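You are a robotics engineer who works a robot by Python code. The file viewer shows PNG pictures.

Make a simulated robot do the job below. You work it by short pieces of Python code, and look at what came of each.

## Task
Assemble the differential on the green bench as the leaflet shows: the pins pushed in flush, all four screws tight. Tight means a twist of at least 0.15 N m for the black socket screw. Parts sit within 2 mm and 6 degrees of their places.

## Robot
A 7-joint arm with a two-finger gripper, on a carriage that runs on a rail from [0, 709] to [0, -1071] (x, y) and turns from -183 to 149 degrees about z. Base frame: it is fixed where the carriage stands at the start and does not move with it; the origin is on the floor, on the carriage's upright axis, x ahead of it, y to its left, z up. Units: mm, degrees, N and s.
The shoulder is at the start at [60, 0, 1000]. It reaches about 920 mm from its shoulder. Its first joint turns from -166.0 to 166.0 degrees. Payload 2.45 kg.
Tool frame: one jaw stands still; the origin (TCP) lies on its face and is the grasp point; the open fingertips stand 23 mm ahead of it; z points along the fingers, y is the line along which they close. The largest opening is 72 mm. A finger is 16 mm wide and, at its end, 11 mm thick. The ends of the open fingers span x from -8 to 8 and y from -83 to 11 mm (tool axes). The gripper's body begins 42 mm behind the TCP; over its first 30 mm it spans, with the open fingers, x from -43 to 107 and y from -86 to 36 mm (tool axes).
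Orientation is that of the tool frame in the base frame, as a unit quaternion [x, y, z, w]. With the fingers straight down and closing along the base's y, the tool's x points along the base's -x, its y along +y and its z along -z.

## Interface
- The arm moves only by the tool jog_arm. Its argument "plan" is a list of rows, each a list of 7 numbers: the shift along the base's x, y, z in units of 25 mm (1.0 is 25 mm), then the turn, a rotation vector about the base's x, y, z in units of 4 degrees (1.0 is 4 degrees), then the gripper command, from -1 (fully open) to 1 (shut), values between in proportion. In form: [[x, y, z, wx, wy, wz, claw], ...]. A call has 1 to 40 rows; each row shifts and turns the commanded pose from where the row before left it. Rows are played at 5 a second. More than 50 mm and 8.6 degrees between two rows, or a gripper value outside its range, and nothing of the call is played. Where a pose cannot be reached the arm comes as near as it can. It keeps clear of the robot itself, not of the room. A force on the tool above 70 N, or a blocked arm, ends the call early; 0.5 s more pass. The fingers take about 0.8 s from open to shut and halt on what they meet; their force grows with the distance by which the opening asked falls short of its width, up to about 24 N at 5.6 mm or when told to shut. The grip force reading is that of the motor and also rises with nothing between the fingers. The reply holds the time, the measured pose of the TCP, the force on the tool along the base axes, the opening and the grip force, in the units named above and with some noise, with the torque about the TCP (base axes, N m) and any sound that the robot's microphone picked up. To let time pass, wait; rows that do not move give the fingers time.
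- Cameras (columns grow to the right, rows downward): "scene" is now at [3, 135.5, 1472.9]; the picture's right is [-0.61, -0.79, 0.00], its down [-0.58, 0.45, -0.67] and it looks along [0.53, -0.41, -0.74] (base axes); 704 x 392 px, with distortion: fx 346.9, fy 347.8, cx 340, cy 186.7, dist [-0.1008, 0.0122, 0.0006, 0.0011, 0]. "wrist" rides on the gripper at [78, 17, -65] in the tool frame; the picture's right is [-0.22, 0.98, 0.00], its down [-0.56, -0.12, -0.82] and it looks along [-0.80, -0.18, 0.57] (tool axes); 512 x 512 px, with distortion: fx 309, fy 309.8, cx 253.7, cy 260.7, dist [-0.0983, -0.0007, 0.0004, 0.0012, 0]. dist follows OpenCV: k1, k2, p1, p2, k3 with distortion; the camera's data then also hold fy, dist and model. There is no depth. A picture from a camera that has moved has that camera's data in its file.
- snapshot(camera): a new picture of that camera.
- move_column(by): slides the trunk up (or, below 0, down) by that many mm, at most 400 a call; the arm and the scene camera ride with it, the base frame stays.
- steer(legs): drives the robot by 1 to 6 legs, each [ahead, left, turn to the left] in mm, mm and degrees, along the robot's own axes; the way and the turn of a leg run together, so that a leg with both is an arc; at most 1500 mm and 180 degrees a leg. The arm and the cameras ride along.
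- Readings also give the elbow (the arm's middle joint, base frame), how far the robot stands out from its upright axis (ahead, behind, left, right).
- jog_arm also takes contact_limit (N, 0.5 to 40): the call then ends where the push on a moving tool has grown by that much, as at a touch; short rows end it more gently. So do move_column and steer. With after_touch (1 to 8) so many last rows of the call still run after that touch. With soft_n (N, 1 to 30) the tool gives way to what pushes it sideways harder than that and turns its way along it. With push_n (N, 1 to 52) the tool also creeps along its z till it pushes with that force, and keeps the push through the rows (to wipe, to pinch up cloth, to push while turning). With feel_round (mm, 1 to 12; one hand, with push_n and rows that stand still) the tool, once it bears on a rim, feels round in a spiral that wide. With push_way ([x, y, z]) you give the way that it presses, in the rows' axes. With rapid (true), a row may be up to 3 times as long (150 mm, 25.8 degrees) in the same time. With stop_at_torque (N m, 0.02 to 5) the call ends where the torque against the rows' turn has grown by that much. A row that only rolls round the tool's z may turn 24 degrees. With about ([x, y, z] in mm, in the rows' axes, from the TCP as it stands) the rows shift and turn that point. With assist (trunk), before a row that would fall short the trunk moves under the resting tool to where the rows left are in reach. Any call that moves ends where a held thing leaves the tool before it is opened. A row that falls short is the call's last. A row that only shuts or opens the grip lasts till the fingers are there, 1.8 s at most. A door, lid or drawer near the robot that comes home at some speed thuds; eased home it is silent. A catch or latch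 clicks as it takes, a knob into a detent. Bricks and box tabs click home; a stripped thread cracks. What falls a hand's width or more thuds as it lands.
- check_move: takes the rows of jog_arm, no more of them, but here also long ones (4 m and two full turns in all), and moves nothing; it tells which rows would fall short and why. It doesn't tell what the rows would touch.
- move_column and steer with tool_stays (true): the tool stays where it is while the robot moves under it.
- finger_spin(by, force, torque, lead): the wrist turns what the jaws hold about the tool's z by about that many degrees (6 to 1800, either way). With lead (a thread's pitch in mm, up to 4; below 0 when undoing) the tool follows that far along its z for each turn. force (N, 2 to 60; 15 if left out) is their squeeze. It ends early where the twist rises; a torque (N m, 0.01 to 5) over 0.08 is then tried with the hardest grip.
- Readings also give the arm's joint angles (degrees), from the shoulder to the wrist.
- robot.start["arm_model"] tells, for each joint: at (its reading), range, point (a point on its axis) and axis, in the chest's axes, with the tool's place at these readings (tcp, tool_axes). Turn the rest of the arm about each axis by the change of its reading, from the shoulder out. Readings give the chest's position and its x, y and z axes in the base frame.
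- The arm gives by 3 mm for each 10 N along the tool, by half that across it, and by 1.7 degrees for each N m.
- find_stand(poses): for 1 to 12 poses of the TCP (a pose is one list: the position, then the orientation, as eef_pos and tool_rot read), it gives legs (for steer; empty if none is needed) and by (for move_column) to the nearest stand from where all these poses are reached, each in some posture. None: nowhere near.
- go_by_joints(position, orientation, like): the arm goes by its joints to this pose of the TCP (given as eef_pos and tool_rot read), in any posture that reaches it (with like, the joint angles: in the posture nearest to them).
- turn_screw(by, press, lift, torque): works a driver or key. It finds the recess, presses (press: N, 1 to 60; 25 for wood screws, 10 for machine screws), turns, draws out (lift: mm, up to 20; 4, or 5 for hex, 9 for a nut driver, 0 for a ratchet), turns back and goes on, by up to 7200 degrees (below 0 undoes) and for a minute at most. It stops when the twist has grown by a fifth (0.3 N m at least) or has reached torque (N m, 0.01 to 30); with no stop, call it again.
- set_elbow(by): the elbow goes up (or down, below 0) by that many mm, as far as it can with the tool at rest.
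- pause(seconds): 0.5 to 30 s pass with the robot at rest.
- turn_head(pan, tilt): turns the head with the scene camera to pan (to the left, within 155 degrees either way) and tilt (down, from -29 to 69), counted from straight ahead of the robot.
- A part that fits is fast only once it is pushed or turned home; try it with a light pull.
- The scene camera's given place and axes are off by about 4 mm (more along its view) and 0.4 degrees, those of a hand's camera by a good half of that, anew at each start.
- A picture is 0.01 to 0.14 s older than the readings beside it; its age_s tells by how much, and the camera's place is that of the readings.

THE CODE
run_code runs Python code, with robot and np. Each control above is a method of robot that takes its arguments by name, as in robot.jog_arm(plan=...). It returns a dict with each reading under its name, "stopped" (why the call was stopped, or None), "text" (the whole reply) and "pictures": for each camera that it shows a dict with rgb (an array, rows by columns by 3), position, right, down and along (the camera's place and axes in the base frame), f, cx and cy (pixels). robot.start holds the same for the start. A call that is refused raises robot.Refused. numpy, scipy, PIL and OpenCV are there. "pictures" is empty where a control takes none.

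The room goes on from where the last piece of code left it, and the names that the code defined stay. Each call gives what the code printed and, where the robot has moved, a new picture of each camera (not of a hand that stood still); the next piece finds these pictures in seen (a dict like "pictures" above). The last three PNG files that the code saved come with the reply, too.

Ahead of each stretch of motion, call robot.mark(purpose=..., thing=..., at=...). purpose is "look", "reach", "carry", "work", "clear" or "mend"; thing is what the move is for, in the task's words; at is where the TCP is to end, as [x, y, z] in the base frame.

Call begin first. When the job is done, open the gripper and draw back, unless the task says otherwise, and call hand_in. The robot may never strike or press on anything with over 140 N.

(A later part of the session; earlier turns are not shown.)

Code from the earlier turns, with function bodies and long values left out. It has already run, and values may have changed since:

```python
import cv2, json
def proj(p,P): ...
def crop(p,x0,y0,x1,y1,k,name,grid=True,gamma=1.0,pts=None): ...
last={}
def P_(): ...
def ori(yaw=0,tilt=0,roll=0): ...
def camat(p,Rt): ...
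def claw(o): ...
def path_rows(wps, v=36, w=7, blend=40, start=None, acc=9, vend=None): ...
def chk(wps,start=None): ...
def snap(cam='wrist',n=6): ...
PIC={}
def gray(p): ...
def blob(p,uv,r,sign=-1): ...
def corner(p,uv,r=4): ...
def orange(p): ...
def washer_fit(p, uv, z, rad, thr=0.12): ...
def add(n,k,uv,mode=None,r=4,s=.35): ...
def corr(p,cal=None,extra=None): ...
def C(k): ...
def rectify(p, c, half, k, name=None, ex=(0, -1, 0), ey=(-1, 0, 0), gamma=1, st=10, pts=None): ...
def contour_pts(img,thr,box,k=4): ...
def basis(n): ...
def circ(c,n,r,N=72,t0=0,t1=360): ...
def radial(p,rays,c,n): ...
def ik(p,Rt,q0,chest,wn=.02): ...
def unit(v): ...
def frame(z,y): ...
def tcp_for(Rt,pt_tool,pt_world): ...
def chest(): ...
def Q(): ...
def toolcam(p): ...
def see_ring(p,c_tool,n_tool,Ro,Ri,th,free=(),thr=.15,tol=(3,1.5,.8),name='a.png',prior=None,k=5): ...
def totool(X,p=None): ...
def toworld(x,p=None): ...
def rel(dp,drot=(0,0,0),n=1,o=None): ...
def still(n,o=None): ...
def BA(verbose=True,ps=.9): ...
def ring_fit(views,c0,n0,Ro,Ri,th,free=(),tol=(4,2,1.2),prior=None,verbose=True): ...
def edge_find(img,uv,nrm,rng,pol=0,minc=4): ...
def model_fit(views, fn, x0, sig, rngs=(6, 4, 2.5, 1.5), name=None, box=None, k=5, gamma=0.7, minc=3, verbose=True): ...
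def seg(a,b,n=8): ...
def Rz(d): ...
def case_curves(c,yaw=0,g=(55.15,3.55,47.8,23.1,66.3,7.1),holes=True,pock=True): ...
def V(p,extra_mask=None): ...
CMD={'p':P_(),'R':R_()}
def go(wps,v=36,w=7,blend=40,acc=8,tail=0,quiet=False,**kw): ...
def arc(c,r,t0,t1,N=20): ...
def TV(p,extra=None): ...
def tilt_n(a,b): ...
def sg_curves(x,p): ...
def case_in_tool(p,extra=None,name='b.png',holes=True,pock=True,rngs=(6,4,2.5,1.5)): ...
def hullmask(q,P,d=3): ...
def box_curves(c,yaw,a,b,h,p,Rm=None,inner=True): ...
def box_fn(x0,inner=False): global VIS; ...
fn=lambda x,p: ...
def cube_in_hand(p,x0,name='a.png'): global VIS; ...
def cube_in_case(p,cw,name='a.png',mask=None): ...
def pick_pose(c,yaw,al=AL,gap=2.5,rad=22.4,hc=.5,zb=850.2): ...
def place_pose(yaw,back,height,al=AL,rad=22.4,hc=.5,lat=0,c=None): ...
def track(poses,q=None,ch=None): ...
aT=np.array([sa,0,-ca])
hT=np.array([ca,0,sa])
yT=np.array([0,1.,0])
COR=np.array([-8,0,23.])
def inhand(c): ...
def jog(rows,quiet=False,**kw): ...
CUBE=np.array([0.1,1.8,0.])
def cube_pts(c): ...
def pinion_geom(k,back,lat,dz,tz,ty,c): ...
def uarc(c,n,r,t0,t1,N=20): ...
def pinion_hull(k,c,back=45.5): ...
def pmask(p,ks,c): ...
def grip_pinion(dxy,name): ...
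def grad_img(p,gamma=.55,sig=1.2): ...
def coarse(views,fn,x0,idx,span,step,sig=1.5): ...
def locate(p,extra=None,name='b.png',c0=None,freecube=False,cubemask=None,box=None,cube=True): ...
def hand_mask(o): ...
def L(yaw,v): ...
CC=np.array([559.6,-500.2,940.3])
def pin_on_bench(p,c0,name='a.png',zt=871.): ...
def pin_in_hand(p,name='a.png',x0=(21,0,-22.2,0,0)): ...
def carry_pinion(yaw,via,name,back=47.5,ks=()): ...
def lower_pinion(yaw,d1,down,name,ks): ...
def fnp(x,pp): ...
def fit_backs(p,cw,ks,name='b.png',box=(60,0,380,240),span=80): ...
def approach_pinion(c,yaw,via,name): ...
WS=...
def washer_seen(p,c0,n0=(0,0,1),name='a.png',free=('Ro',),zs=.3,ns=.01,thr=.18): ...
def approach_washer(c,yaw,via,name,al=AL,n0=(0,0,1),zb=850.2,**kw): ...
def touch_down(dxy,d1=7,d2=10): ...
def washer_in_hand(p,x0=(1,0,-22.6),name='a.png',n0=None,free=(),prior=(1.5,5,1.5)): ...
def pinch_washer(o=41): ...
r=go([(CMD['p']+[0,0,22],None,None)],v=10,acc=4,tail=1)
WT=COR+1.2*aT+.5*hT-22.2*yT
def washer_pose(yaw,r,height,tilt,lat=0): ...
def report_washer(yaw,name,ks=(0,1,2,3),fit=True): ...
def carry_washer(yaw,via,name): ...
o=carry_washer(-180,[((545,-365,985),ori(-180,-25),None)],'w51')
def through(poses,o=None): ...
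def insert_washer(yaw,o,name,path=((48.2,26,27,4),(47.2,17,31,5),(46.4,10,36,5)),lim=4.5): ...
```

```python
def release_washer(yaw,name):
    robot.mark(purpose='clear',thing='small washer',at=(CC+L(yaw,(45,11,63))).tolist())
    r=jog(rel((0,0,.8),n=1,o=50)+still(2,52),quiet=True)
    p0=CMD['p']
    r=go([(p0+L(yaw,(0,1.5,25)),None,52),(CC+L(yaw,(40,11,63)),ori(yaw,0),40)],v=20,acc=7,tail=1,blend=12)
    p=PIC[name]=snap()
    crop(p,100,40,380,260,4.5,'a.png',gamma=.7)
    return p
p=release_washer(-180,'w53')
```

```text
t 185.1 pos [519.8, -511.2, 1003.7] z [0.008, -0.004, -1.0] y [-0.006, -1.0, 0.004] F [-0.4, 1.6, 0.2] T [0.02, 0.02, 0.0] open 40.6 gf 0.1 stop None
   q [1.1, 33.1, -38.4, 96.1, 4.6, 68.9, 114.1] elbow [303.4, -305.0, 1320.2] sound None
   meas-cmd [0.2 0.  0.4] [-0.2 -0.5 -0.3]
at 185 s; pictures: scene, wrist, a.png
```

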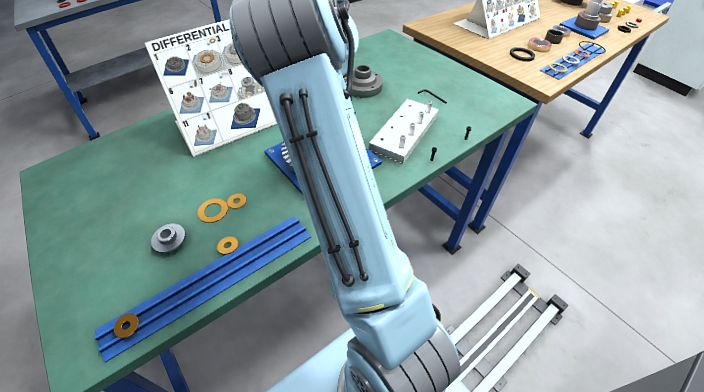

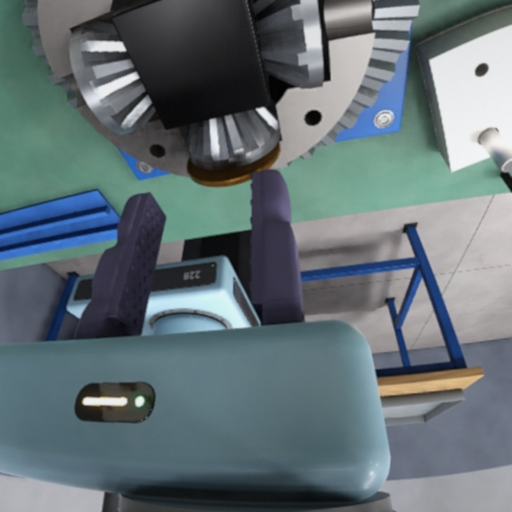

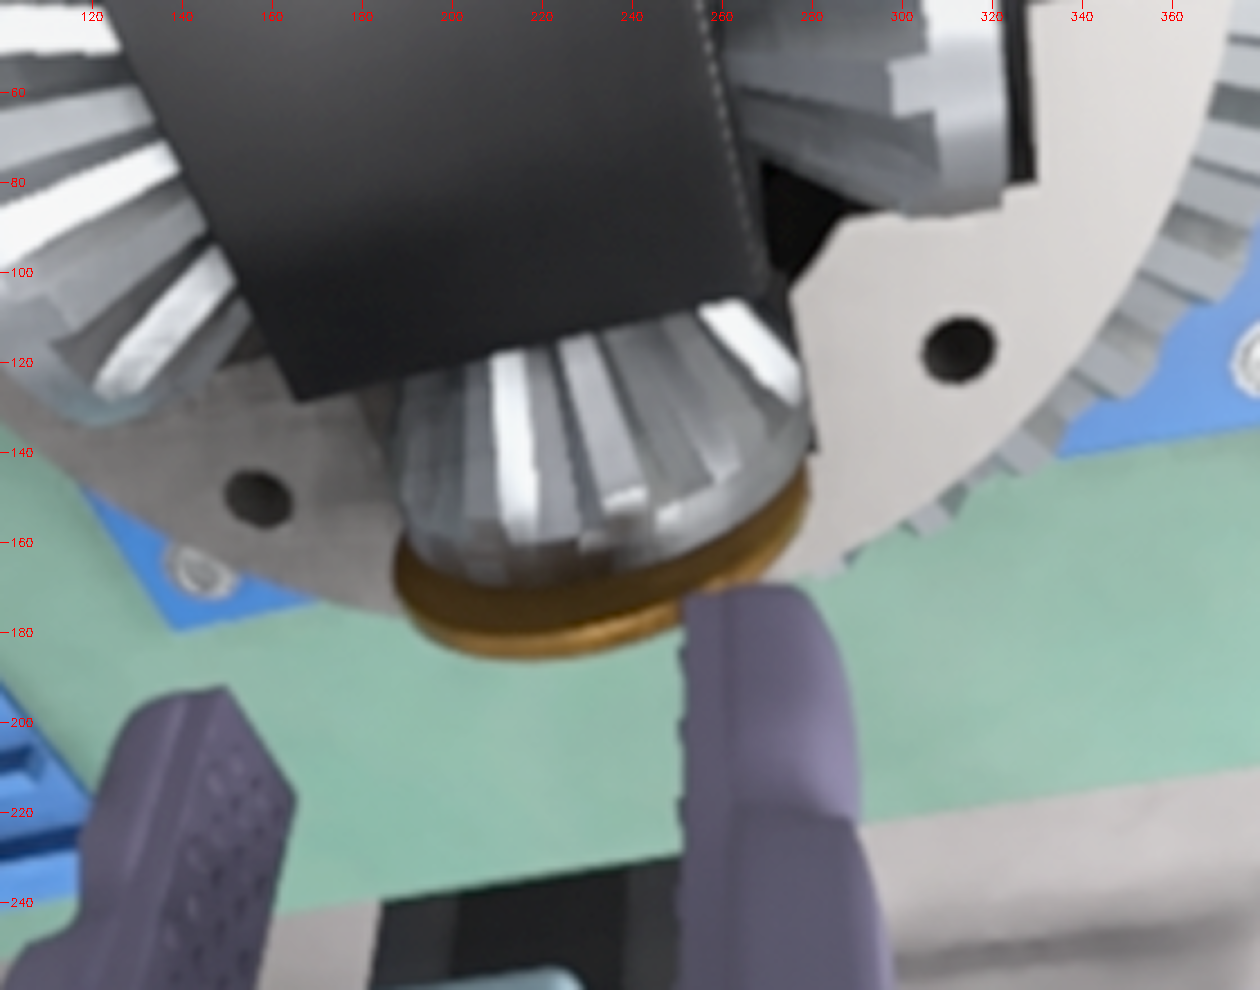

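```python
def washer_in_slot(p,k,cw,name='a.png',r0=46.6,span=70,box=None):
    q=V(p);q['rgb']=q['rgb'].copy()
    b0,n0=pinion_geom(k,r0,0,0,0,0,cw);side=np.sign((q['position']-b0)@n0)  # +1: camera on the inner side
    def fn(x,pp):
        b,n=pinion_geom(k,x[0],x[1],x[2],0,0,cw);return [(uarc(b-side*n*1.05,n,22.5,-span,span,40),0)]
    o=orange(p);q2=dict(q,rgb=np.repeat(np.clip(o*400+60,0,255)[...,None],3,2).astype(np.uint8))
    best=None
    for h in np.arange(-1,14,.5):
        u=proj(q,fn([r0,0,h],q)[0][0]);u2=proj(q,fn([r0,0,h-2],q)[0][0]);u3=proj(q,fn([r0,0,h+2],q)[0][0])
        ok=lambda u:o[np.clip(u[:,1].round().astype(int),0,511),np.clip(u[:,0].round().astype(int),0,511)]
        s=(np.clip(ok(u2),0,.4)-np.clip(ok(u3),0,.4)).sum()
        if best is None or s>best[0]:best=(s,h)
    x=model_fit([q2],fn,[r0,0,best[1]],[.5,1,5],rngs=(3,2,1.5),gamma=1,verbose=False)
    print('washer',k,'r %.1f lat %.1f height %.1f'%tuple(x))
    if name:
        u=proj(q,fn(x,q)[0][0]);crop(q,*(box or (u[:,0].min()-25,u[:,1].min()-40,u[:,0].max()+25,u[:,1].max()+25)),7,name,gamma=.7,pts=u)
    return x
def survey(p,ks=(0,1,2,3),name=None):
    wm=cv2.dilate((orange(p)>.18).astype(np.uint8),np.ones((5,5)))>0
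    q=C(p);near=[k for k in ks if (q['position']-CC)[:2]@L(90*k,(1,0,0))[:2]>30]
    x=locate(p,extra=pmask(p,ks,CC)|wm,cubemask=pmask(p,near,CC),freecube=True,name=name);return x
x=survey(p,name='b.png');cw=x[:3]
washer_in_slot(p,2,cw);fit_backs(p,cw,[3],name=None);
```

```text
fit [559.49, -500.31, 940.31, 0.82, 1.09, 1.28] sd [0.12, 0.07, 0.15, 0.12, 0.1, 0.23] med px 0.23 n 122
washer 2 r 46.2 lat -1.9 height 4.7
3 back 43.9 lat 0.1 dz -0.4 lean 3.4 deg yaw -0.4 deg; top at 42.5, bottom at 45.2
at 185 s; pictures: b.png, a.png
```

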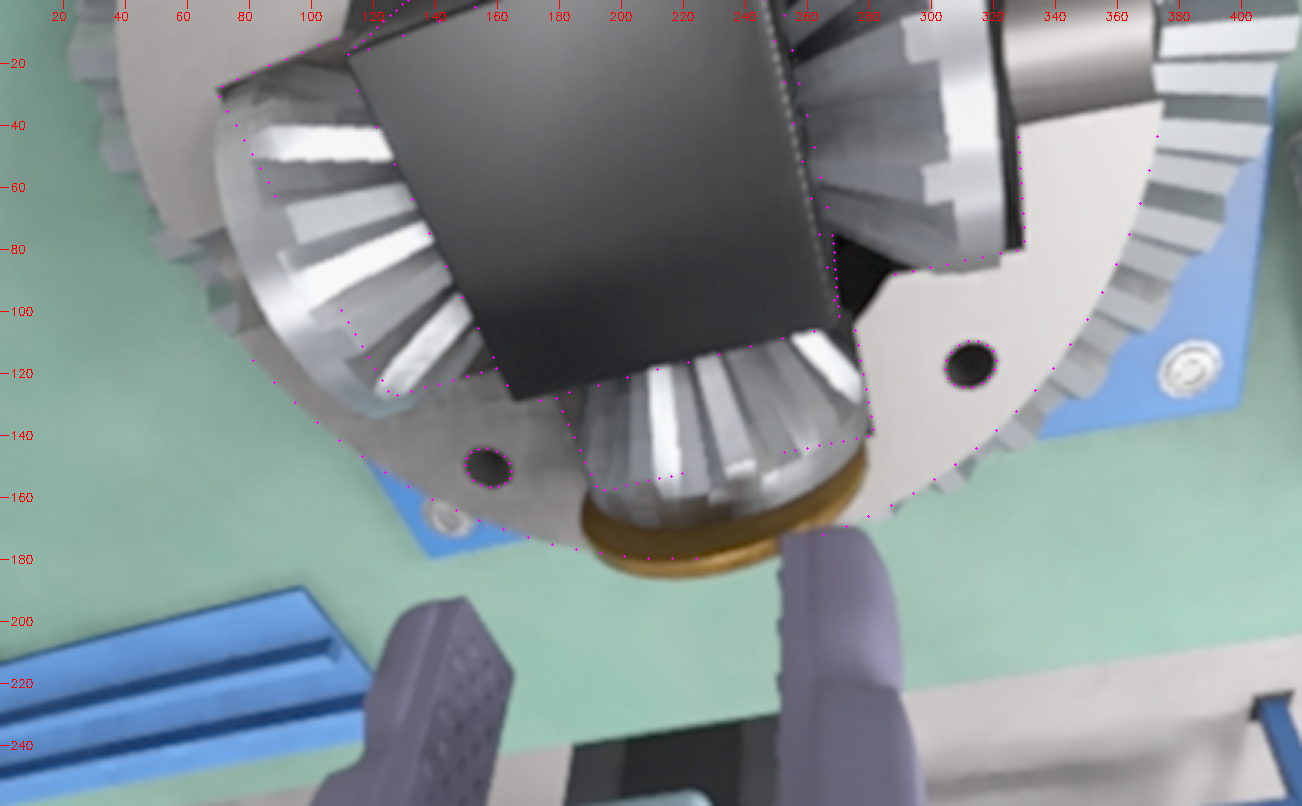

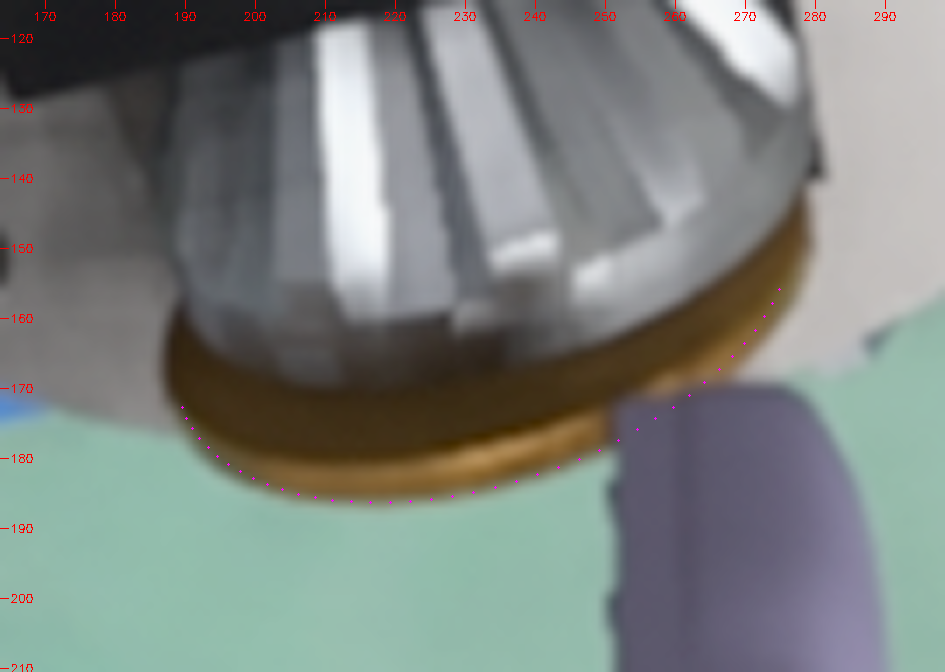

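```python
def press_washer(yaw,name,lat=0,lim=10,h0=32):
    Rt=ori(yaw,0);tp=lambda h:CC+L(yaw,(51.5,lat,h+23))
    robot.mark(purpose='work',thing='small washer',at=tp(22).tolist())
    go([(tp(h0+2),Rt,0)],v=10,acc=5,quiet=True,tail=1)
    r=jog(rel((0,0,-4),n=2)+rel((0,0,-(h0+2-4-18)),n=10),contact_limit=lim)
    print('tip height',toworld((0,0,23))[2]-CC[2])
    p=PIC[name]=snap();crop(p,130,100,340,280,6,'a.png',gamma=.7);return p
p=press_washer(-180,'w54',lat=-1.5)
x=survey(p);cw=x[:3];print('tip height by camera',toworld((0,0,23))[2]-cw[2])
```

```text
t 189.2 pos [508.6, -498.8, 984.9] z [0.008, -0.004, -1.0] y [-0.006, -1.0, 0.004] F [0.6, -0.3, -0.1] T [0.0, 0.01, 0.05] open 0.0 gf 17.7 stop stopped in row 12: the force on the tool changed by as much as was asked; the commanded pose now lies on the row's line, as far along as the tool got
   q [-0.5, 32.5, -38.4, 100.9, 6.8, 64.1, 115.2] elbow [304.6, -300.8, 1325.9] sound None
   meas-cmd [ 0.5 -0.1  0. ] [-0.2 -0.5 -0.3]
tip height 21.600919973320742
fit [559.15, -501.34, 939.87, 0.92, 1.19, 0.25] sd [0.13, 0.07, 0.16, 0.12, 0.1, 0.31] med px 0.24 n 96
tip height by camera 22.028486711800156
at 189 s; pictures: scene, wrist, a.png
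```

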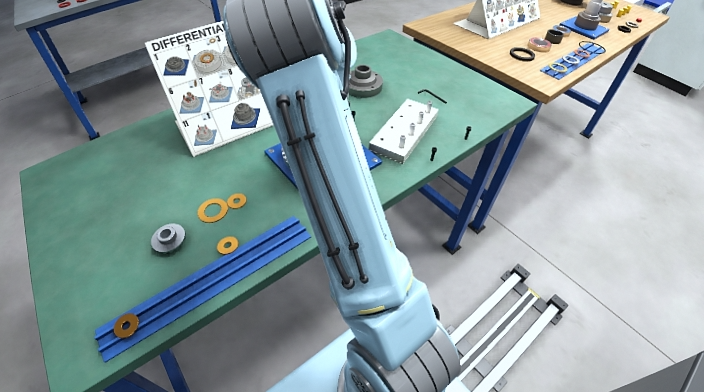

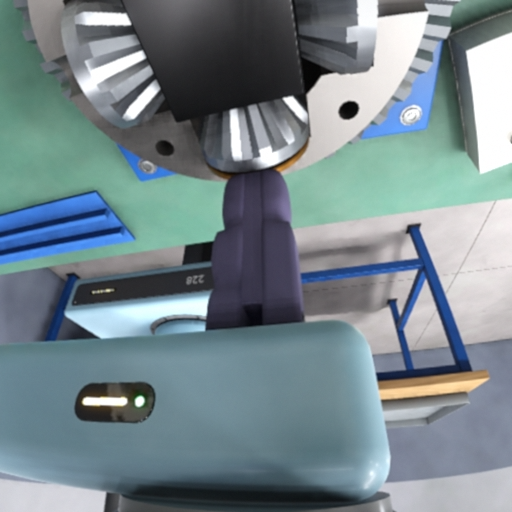

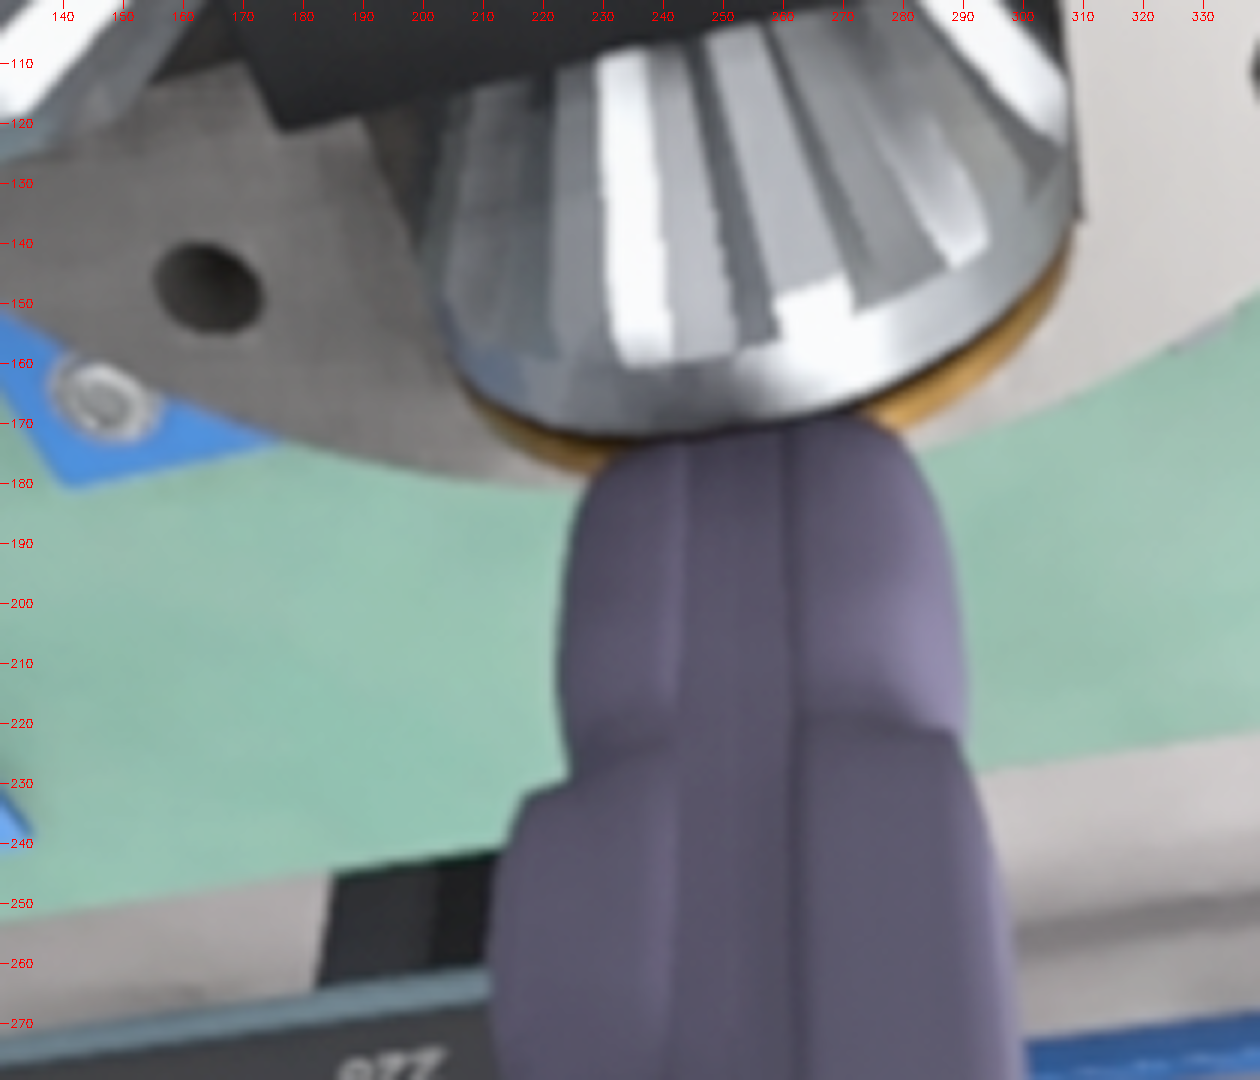

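```python
CUBE[:]=[.9,1.15,.3]
o=approach_washer(WS['wC'],0,[(CMD['p']+[0,5,45],ori(-175,0),30,16),((500,-330,1020),ori(-80,-20),55),((482,-185,975),ori(-8,-50),55)],'w55',al=58.6,n0=(.098,-.013,.995),zs=.5,ns=.02)
```

```text
every row is in reach
t 196.3 pos [480.2, -158.7, 878.4] z [-0.854, -0.003, -0.52] y [-0.0, 1.0, -0.004] F [-0.6, 0.2, 0.0] T [0.02, -0.04, -0.01] open 55.1 gf 0.1 stop None
   q [-1.2, 56.0, 16.9, 86.2, -38.2, 118.4, -22.1] elbow [416.8, -260.8, 1193.6] sound None
   meas-cmd [ 0.6  2.4 -2.6] [-0.3  0.1  0. ]
ring c [464.74, -187.77, 853.21] n [0.082, -0.041, 0.996] Ro,Ri,th [22.83, 8.41, 1.2] rms 0.28 1352 1967
[-0.5 -2.7 -9.4] [  0.1  -0.3 -12. ]
at 196 s; pictures: scene, wrist, a.png
```

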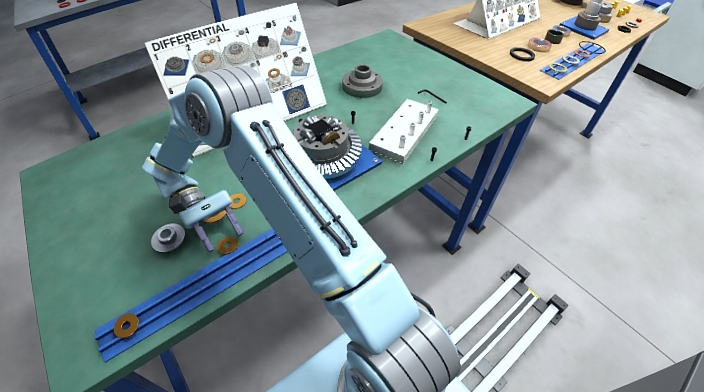

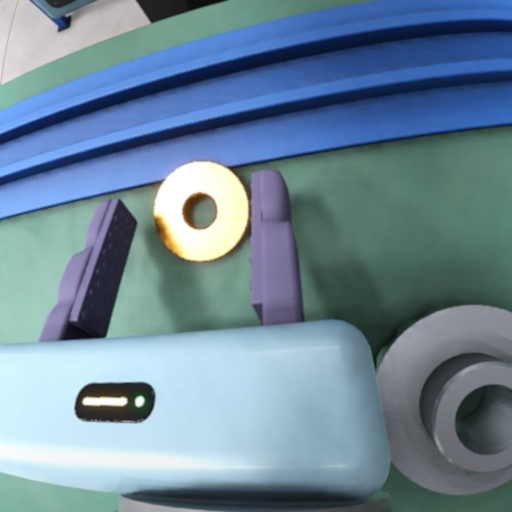

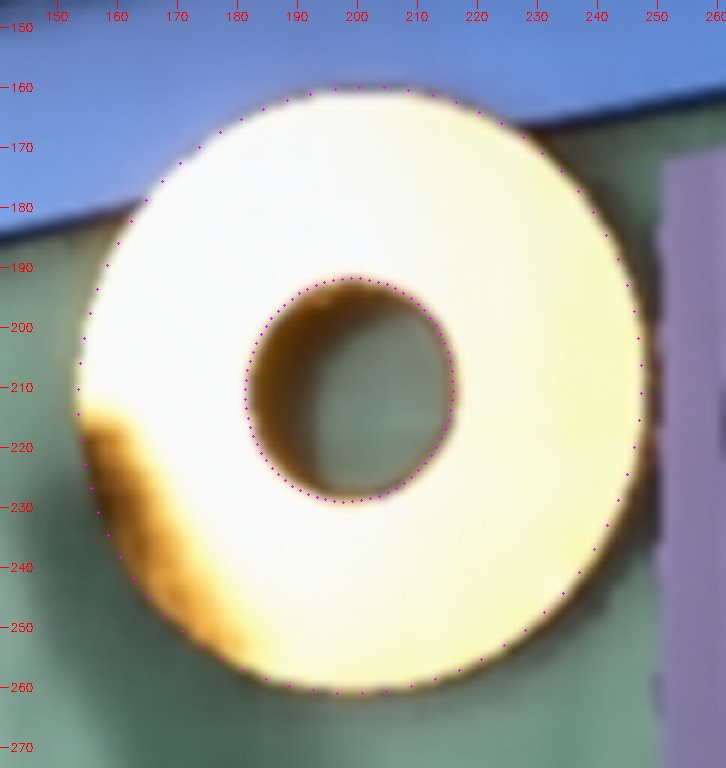

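```python
def washer_mask_img(p):
    g=gray(p);return np.maximum(orange(p),(g-205)/100)
def washer_in_hand(p,x0=(1,0,-22.6),name='a.png',n0=None):
    q=TV(p);c0=COR+x0[0]*aT+x0[1]*hT+x0[2]*yT;n0=aT if n0 is None else n0
    def fn(x,pp):
        n=unit(n0+x[3]*hT+x[4]*yT);c=COR+x[0]*aT+x[1]*hT+x[2]*yT
        return [(circ(c,n,22.6,60),0)]
    x=coarse([q],fn,[*x0,0,0],[1,2],(4,4),.5)
    x=model_fit([q],fn,x,[2,3,3,.05,.03],rngs=(3,2,1.5),verbose=False,name=name,k=5)
    print('washer in hand a,h,y',x[:3],'pitch %.1f roll %.1f'%tuple(np.degrees(x[3:])));return x
r=touch_down((-.2,-1.3),5,10)
x=washer_in_hand(snap(),(3,0,-26.5));print(toworld(COR))
if last['stopped'] and toworld(COR)[2]<852 and abs(x[1])<2.6:
    r=jog(still(1,50)+still(1,46)+still(3,41))
    robot.mark(purpose='carry',thing='small washer',at=place_pose(0,46,10)[0].tolist())
    r=go([(CMD['p']+[0,0,22],None,None)],v=10,acc=4,tail=1)
    PIC['w56']=snap();x=washer_in_hand(PIC['w56'],(3,x[1],-22.3))
```

```text
t 198.4 pos [479.7, -163.7, 869.2] z [-0.854, 0.0, -0.52] y [0.003, 1.0, -0.004] F [0.5, -0.9, 0.8] T [-0.01, 0.01, -0.01] open 55.1 gf 0.0 stop stopped in row 8: the force on the tool changed by as much as was asked; the commanded pose now lies on the row's line, as far along as the tool got
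   q [-1.1, 56.8, 16.5, 86.5, -37.7, 116.9, -21.6] elbow [420.3, -259.7, 1188.0] sound None
   meas-cmd [ 0.3 -1.3 -0. ] [-0.2  0.1 -0.1]
washer in hand a,h,y [  4.    1.3 -24.8] pitch 0.4 roll 0.9
[ 464.2 -163.7  850.4]
t 200.0 pos [479.7, -163.7, 869.3] z [-0.857, 0.001, -0.515] y [0.002, 1.0, -0.001] F [0.0, 0.6, 0.0] T [0.02, 0.02, 0.01] open 44.8 gf 13.3 stop None
   q [-1.0, 56.9, 16.6, 86.4, -37.8, 117.2, -22.0] elbow [421.1, -259.8, 1186.8] sound None
   meas-cmd [ 0.3 -1.3  0.1] [-0.1  0.4 -0.1]
t 201.3 pos [480.9, -162.1, 892.6] z [-0.857, 0.003, -0.515] y [0.003, 1.0, 0.001] F [-0.2, 0.7, -0.9] T [0.0, 0.02, 0.03] open 44.8 gf 13.8 stop None
   q [-0.8, 54.6, 17.1, 86.5, -39.1, 120.4, -23.3] elbow [412.0, -259.4, 1201.5] sound None
   meas-cmd [1.5 0.3 1.4] [ 0.   0.4 -0.2]
washer in hand a,h,y [  3.8   1.1 -22.8] pitch -0.8 roll 0.1
at 201 s; pictures: scene, wrist, a.png
```

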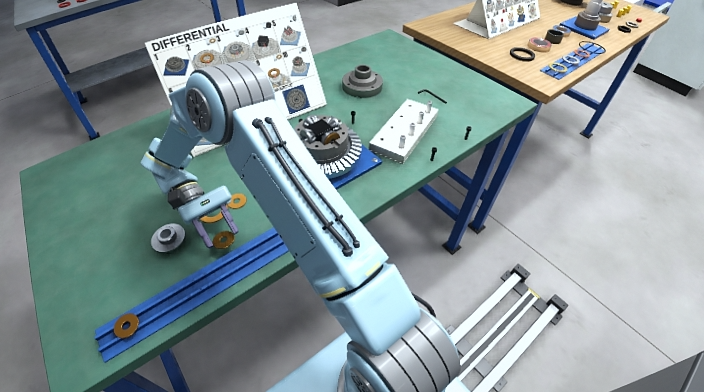

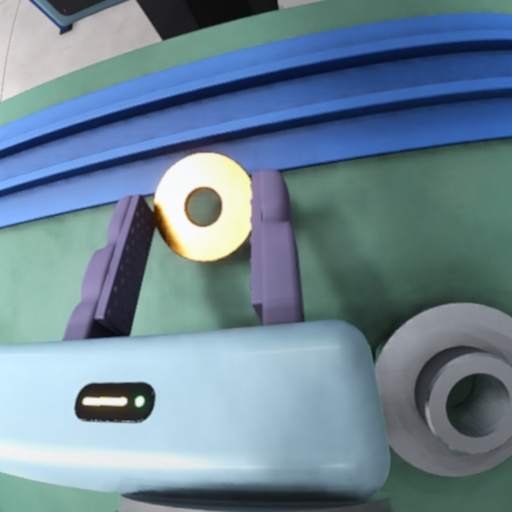

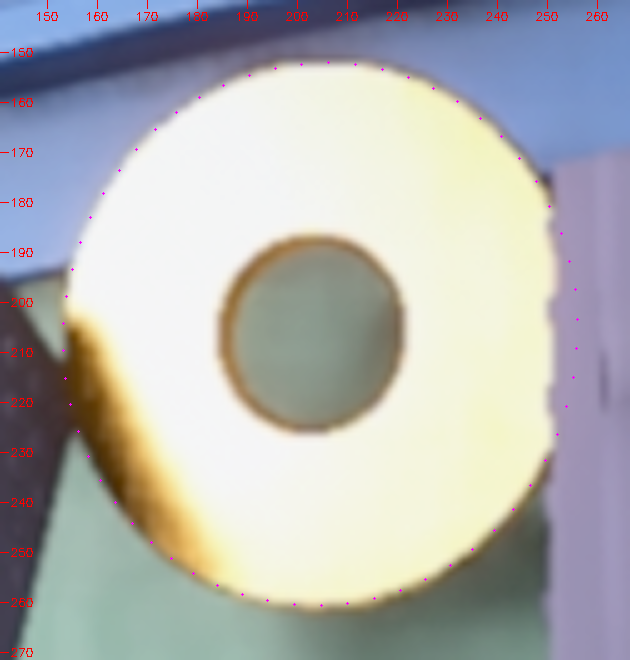

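```python
WT=COR+3.0*aT+1.1*hT-22.4*yT
def report_washer(yaw,name,ks=(0,1,2,3),fit=True):
    p=PIC[name]=snap();wm=cv2.dilate((orange(p)>.18).astype(np.uint8),np.ones((5,5)))>0
    x=locate(p,extra=pmask(p,ks,CC)|wm,cubemask=pmask(p,[k for k in ks if (k*90-yaw)%360==180],CC),freecube=False,box=(0,0,440,300));cw=x[:3]
    a=Rz(-yaw).apply(toworld(WT)-cw);b=Rz(-yaw).apply(CMD['p']+CMD['R'].apply(WT)-CC);m=Rz(-yaw).apply(toworld(WT)-CC)
    print('washer centre rel case (out,lat,up): cam',a,'reading',m,'cmd',b)
    q=toolcam(p);crop(q,130,130,290,285,5,'a.png',pts=proj(q,circ(WT+aT*.8,aT,22.6)))
    return a,m,b
o=carry_washer(0,[((515,-250,985),ori(0,-30),None),((575,-400,1035),ori(0,5),None)],'w57')
```

```text
every row is in reach
t 205.8 pos [599.3, -478.0, 989.1] z [0.449, 0.002, -0.893] y [-0.0, 1.0, 0.002] F [-0.1, 0.3, -0.8] T [-0.02, 0.02, -0.01] open 44.8 gf 13.4 stop None
   q [37.9, 30.1, 19.6, 102.1, -6.0, 28.3, -31.2] elbow [254.4, -413.0, 1331.9] sound None
   meas-cmd [ 1.1 -0.2  0.4] [0.1 0.3 0. ]
fit [559.26, -500.61, 940.88, 0.74, 1.21, 0.38] sd [0.16, 0.08, 0.09, 0.12, 0.09, 0.12] med px 0.23 n 89
washer centre rel case (out,lat,up): cam [54.4  0.2 30.7] reading [54.  -0.2 31.3] cmd [53.  0. 31.]
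at 206 s; pictures: scene, wrist, b.png, a.png
```

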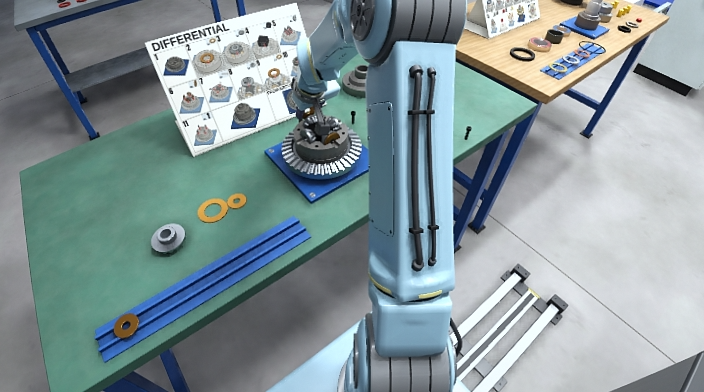

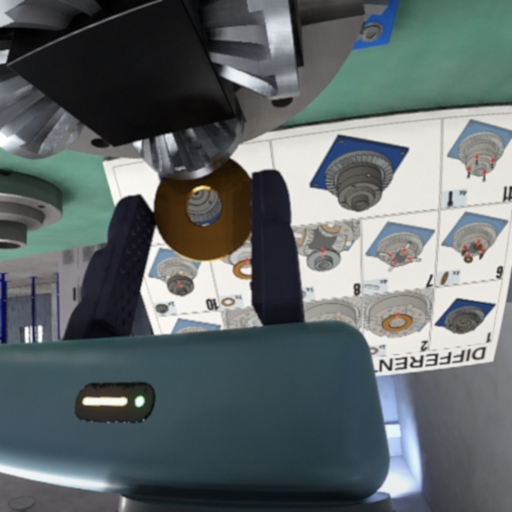

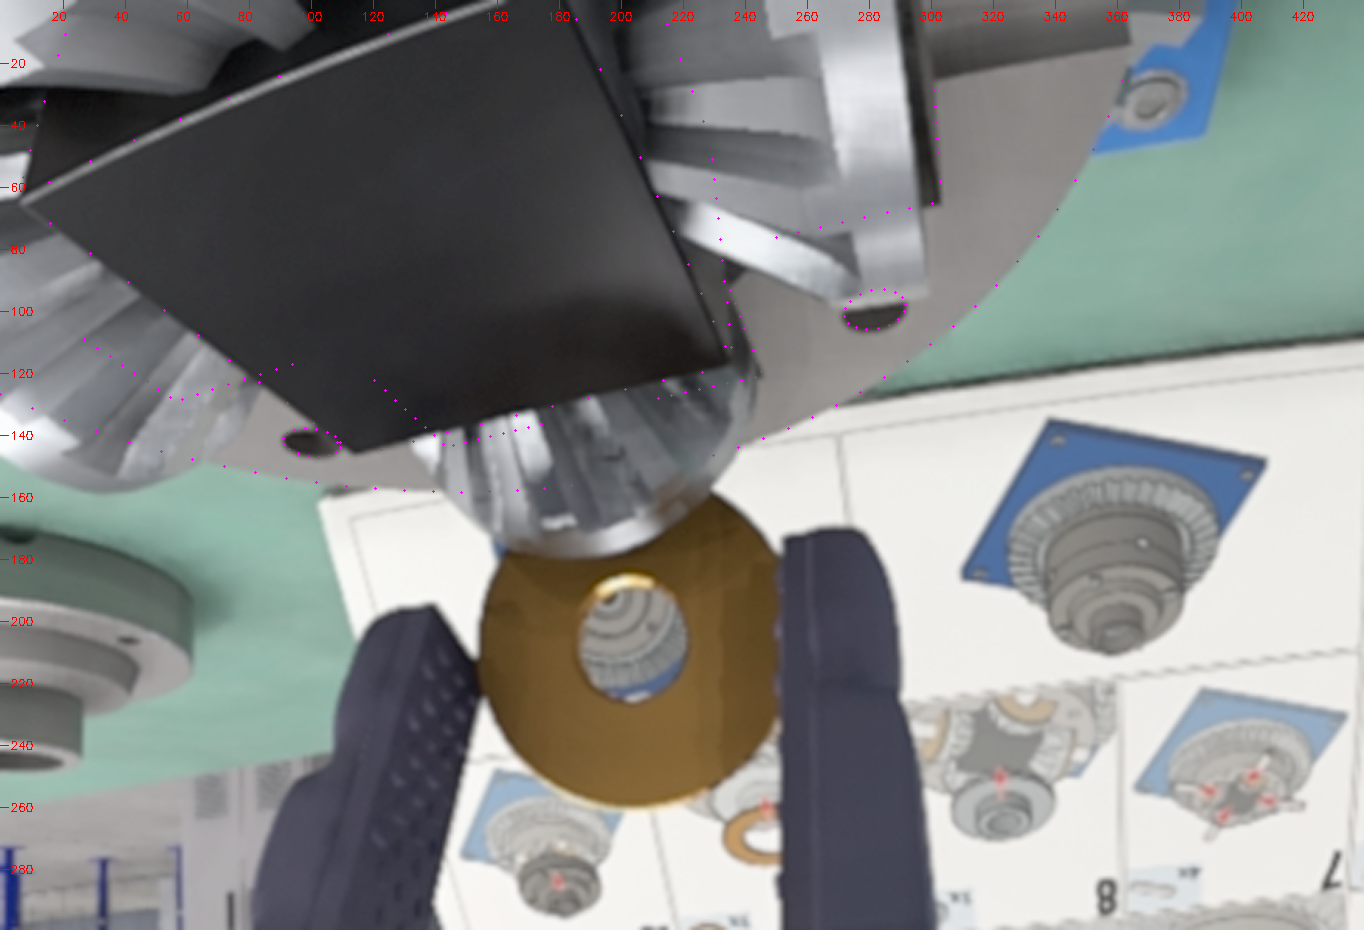

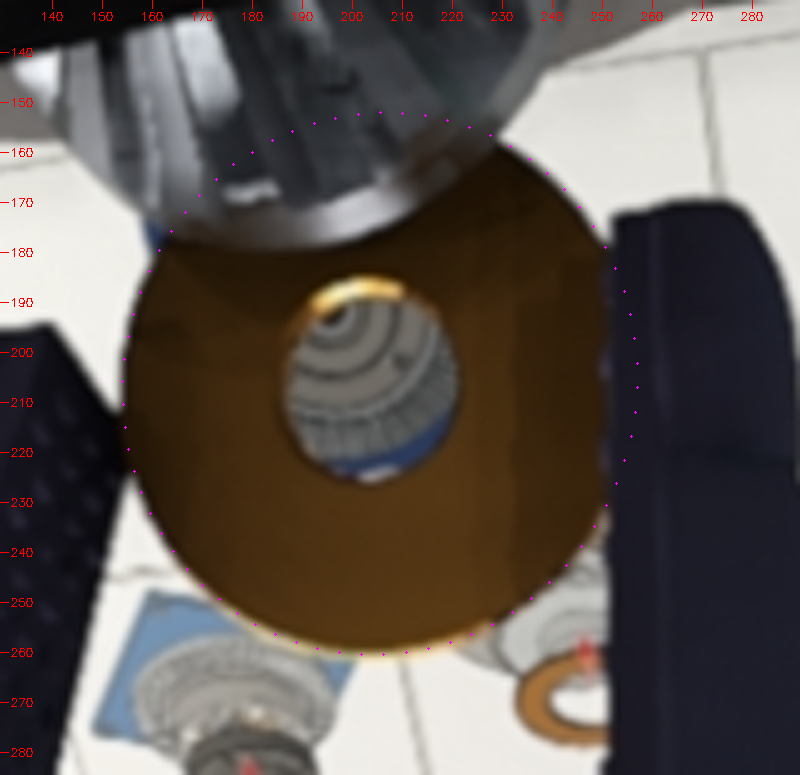

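```python
o2=insert_washer(0,o,'w58',path=((48.2,26,27,4),(47.2,17,31,5),(46.4,9.5,36,5)))
```

```text
t 208.3 pos [593.4, -478.4, 977.4] z [0.511, 0.003, -0.859] y [0.001, 1.0, 0.004] F [0.1, 0.3, -0.4] T [0.01, 0.0, 0.01] open 44.8 gf 13.5 stop stopped in row 10: the force on the tool changed by as much as was asked; the commanded pose now lies on the row's line, as far along as the tool got
   q [42.0, 30.3, 23.5, 106.5, -2.0, 19.7, -31.9] elbow [246.8, -420.1, 1331.2] sound None
   meas-cmd [ 2.  -0.5 -0.5] [ 0.3 -1.4 -0.1]
fit [559.56, -500.95, 939.53, 0.88, 1.15, 0.31] sd [0.22, 0.11, 0.1, 0.14, 0.12, 0.09] med px 0.16 n 62
washer centre rel case (out,lat,up): cam [49.3  0.2 21.3] reading [49.3 -0.5 20.6] cmd [47.  -0.1 20.8]
at 208 s; pictures: scene, wrist, b.png, a.png
```

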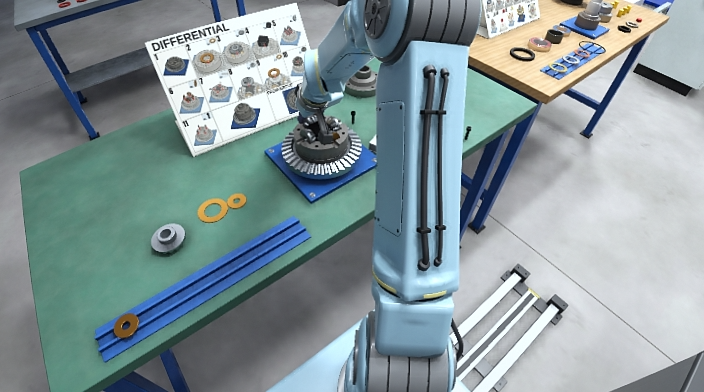

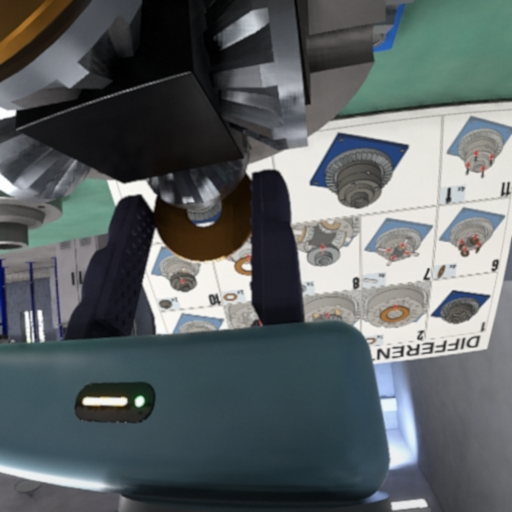

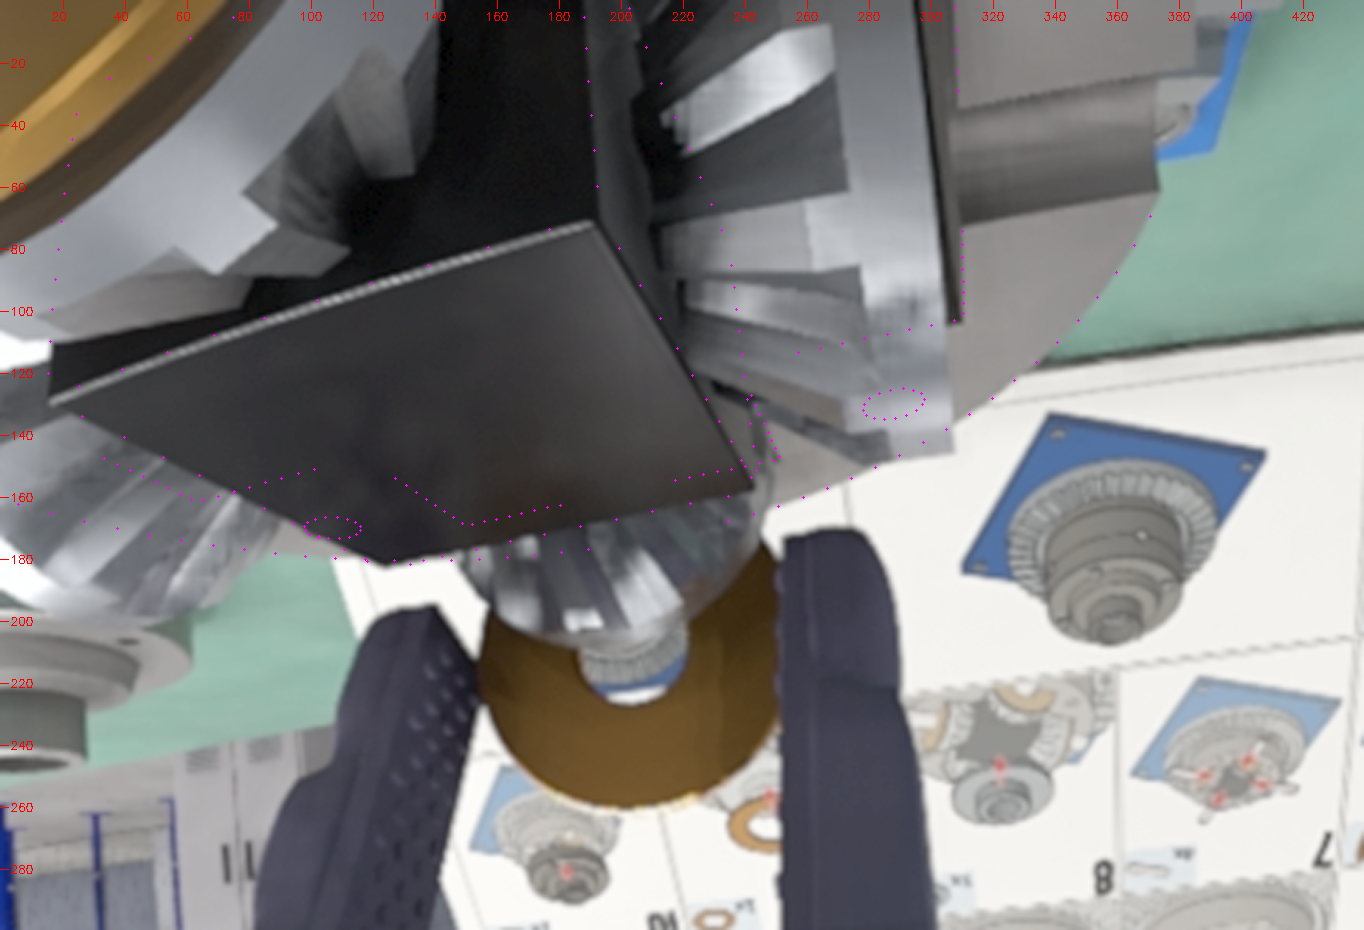

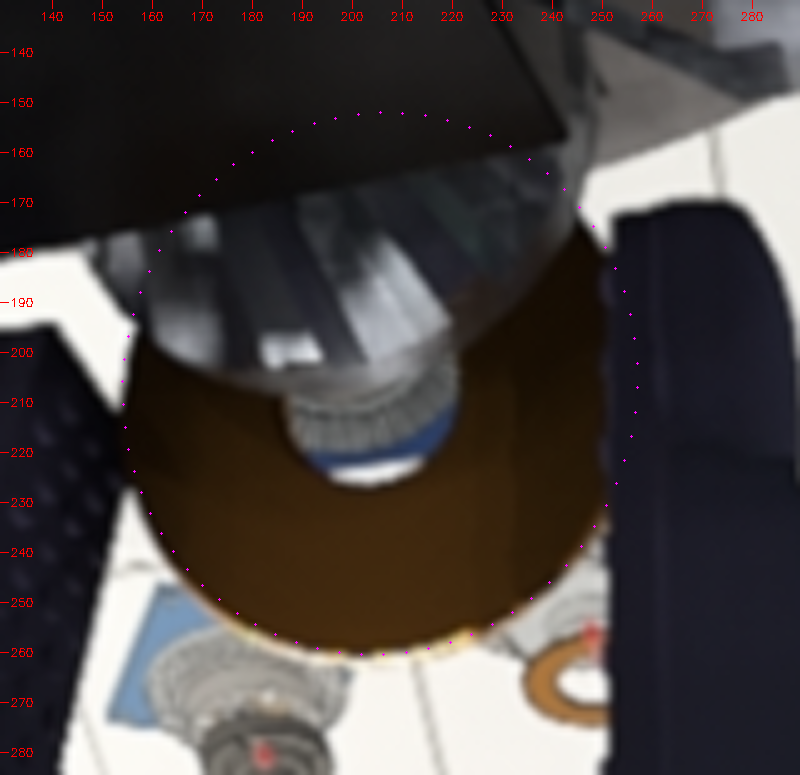

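```python
a,m,b=o2;CMD['p']=CMD['p']+L(0,(1.4,0,0));b=b+[1.4,0,0]
o3=insert_washer(0,(a,m,b),'w59',path=((47.6,23,29,2),(47.0,17,30,4),(46.4,9.5,36,5)))
```

```text
t 210.1 pos [590.9, -478.2, 976.6] z [0.52, 0.0, -0.854] y [0.0, 1.0, 0.0] F [0.6, -0.2, 0.3] T [0.02, -0.01, 0.01] open 44.5 gf 14.0 stop stopped in row 6: the force on the tool changed by as much as was asked; the commanded pose now lies on the row's line, as far along as the tool got
   q [42.4, 30.2, 23.8, 107.1, -1.6, 18.6, -31.9] elbow [245.1, -422.0, 1331.8] sound None
   meas-cmd [-0.3 -0.4  0. ] [-0.  -1.8 -0. ]
fit [558.83, -500.13, 940.56, 0.85, 1.12, 0.28] sd [0.22, 0.11, 0.1, 0.14, 0.12, 0.09] med px 0.18 n 65
washer centre rel case (out,lat,up): cam [47.8 -0.5 19.8] reading [47.  -0.4 20. ] cmd [46.8 -0.  19.5]
at 210 s; pictures: scene, wrist, b.png, a.png
```

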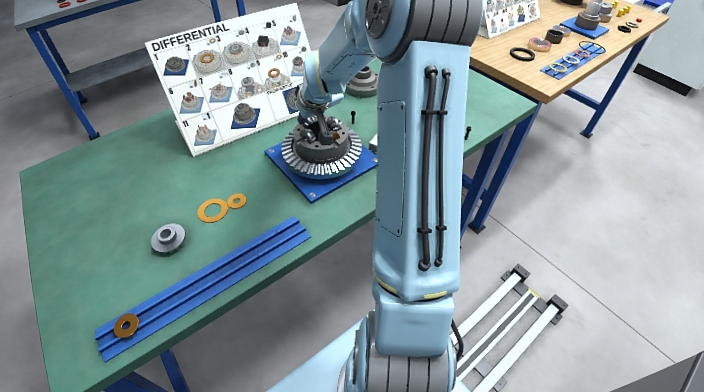

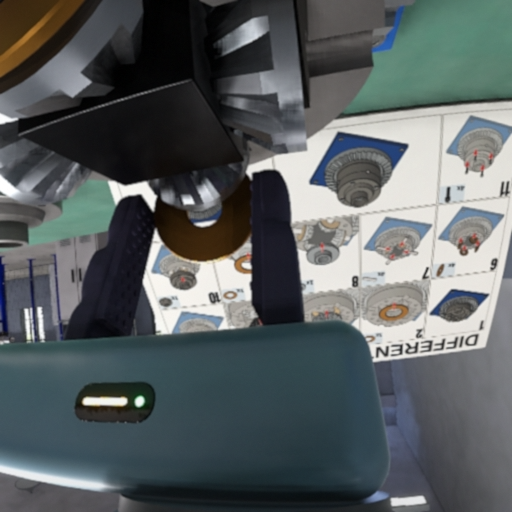

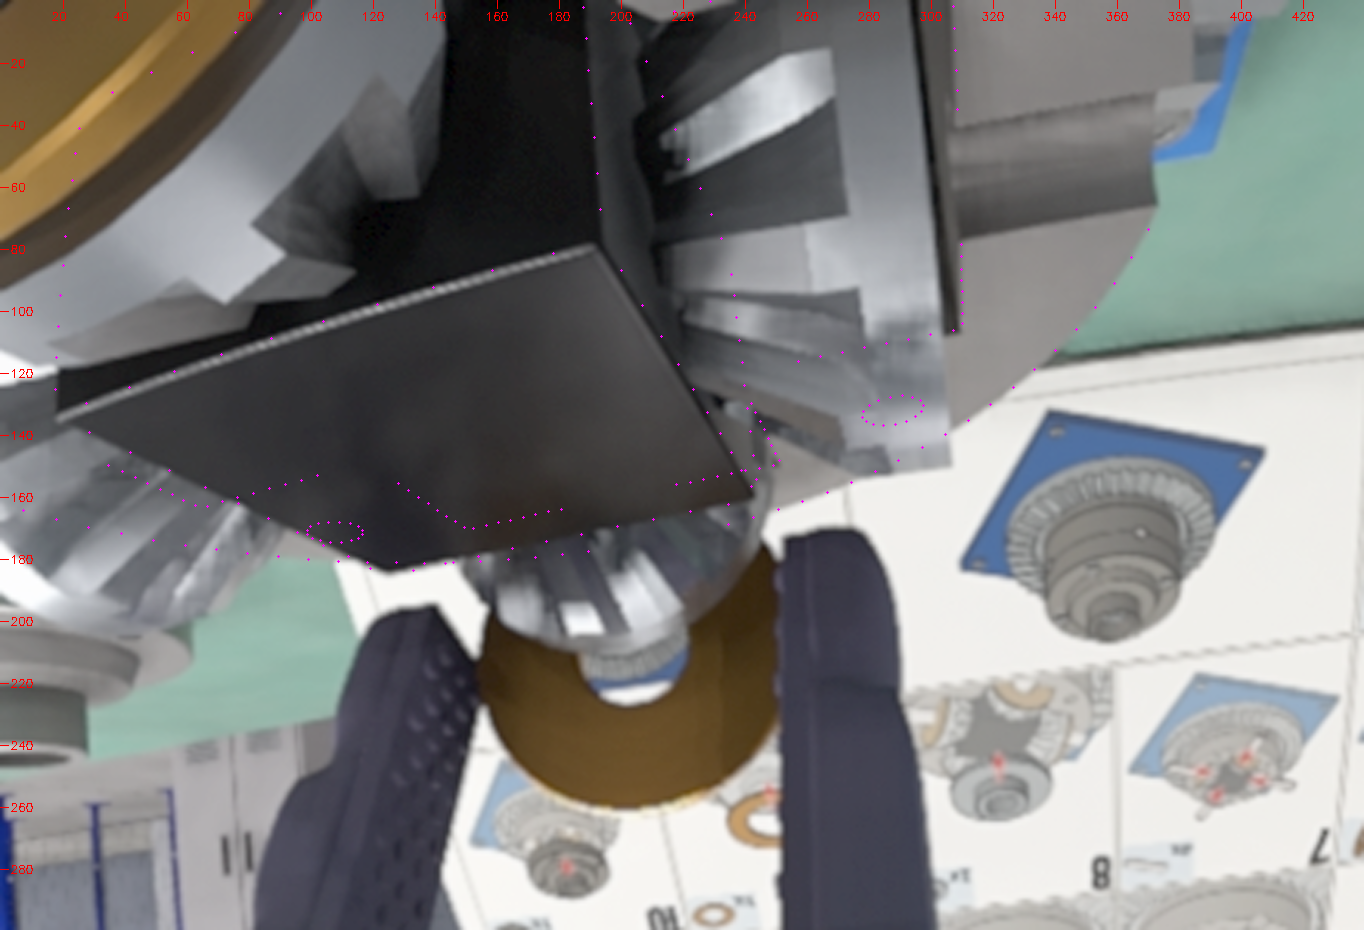

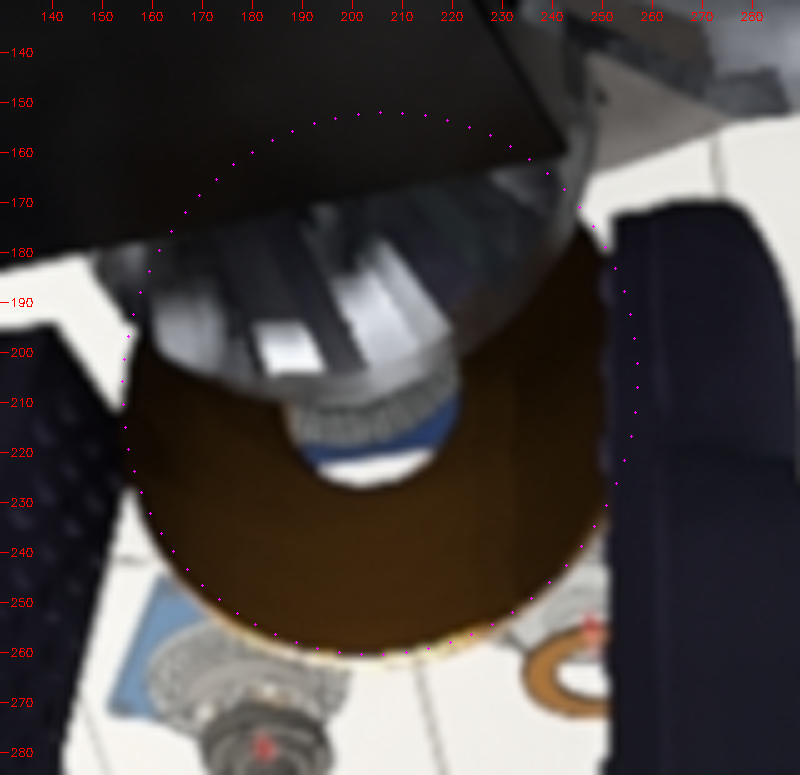

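```python
CMD['R']=ori(0,31.3)
o4=insert_washer(0,o3,'w60',path=((46.6,15,32,4),(46.2,9.5,35,5)),lim=10)
```

```text
t 212.2 pos [588.6, -477.8, 970.5] z [0.576, -0.01, -0.817] y [0.003, 1.0, -0.01] F [0.3, -2.8, 8.1] T [-0.25, -0.12, -0.03] open 44.9 gf 13.6 stop None
   q [45.1, 30.6, 26.6, 110.4, 0.9, 10.6, -31.6] elbow [238.2, -428.5, 1328.5] sound None
   meas-cmd [-0.1 -0.2  5.6] [-0.5 -0.2 -0.2]
fit [560.53, -500.65, 940.39, 0.89, 1.07, 0.31] sd [0.18, 0.12, 0.09, 0.12, 0.13, 0.11] med px 0.26 n 55
washer centre rel case (out,lat,up): cam [44.8  0.3 15.1] reading [45.7 -0.2 15.2] cmd [45.8  0.2  9.3]
at 212 s; pictures: scene, wrist, b.png, a.png
```

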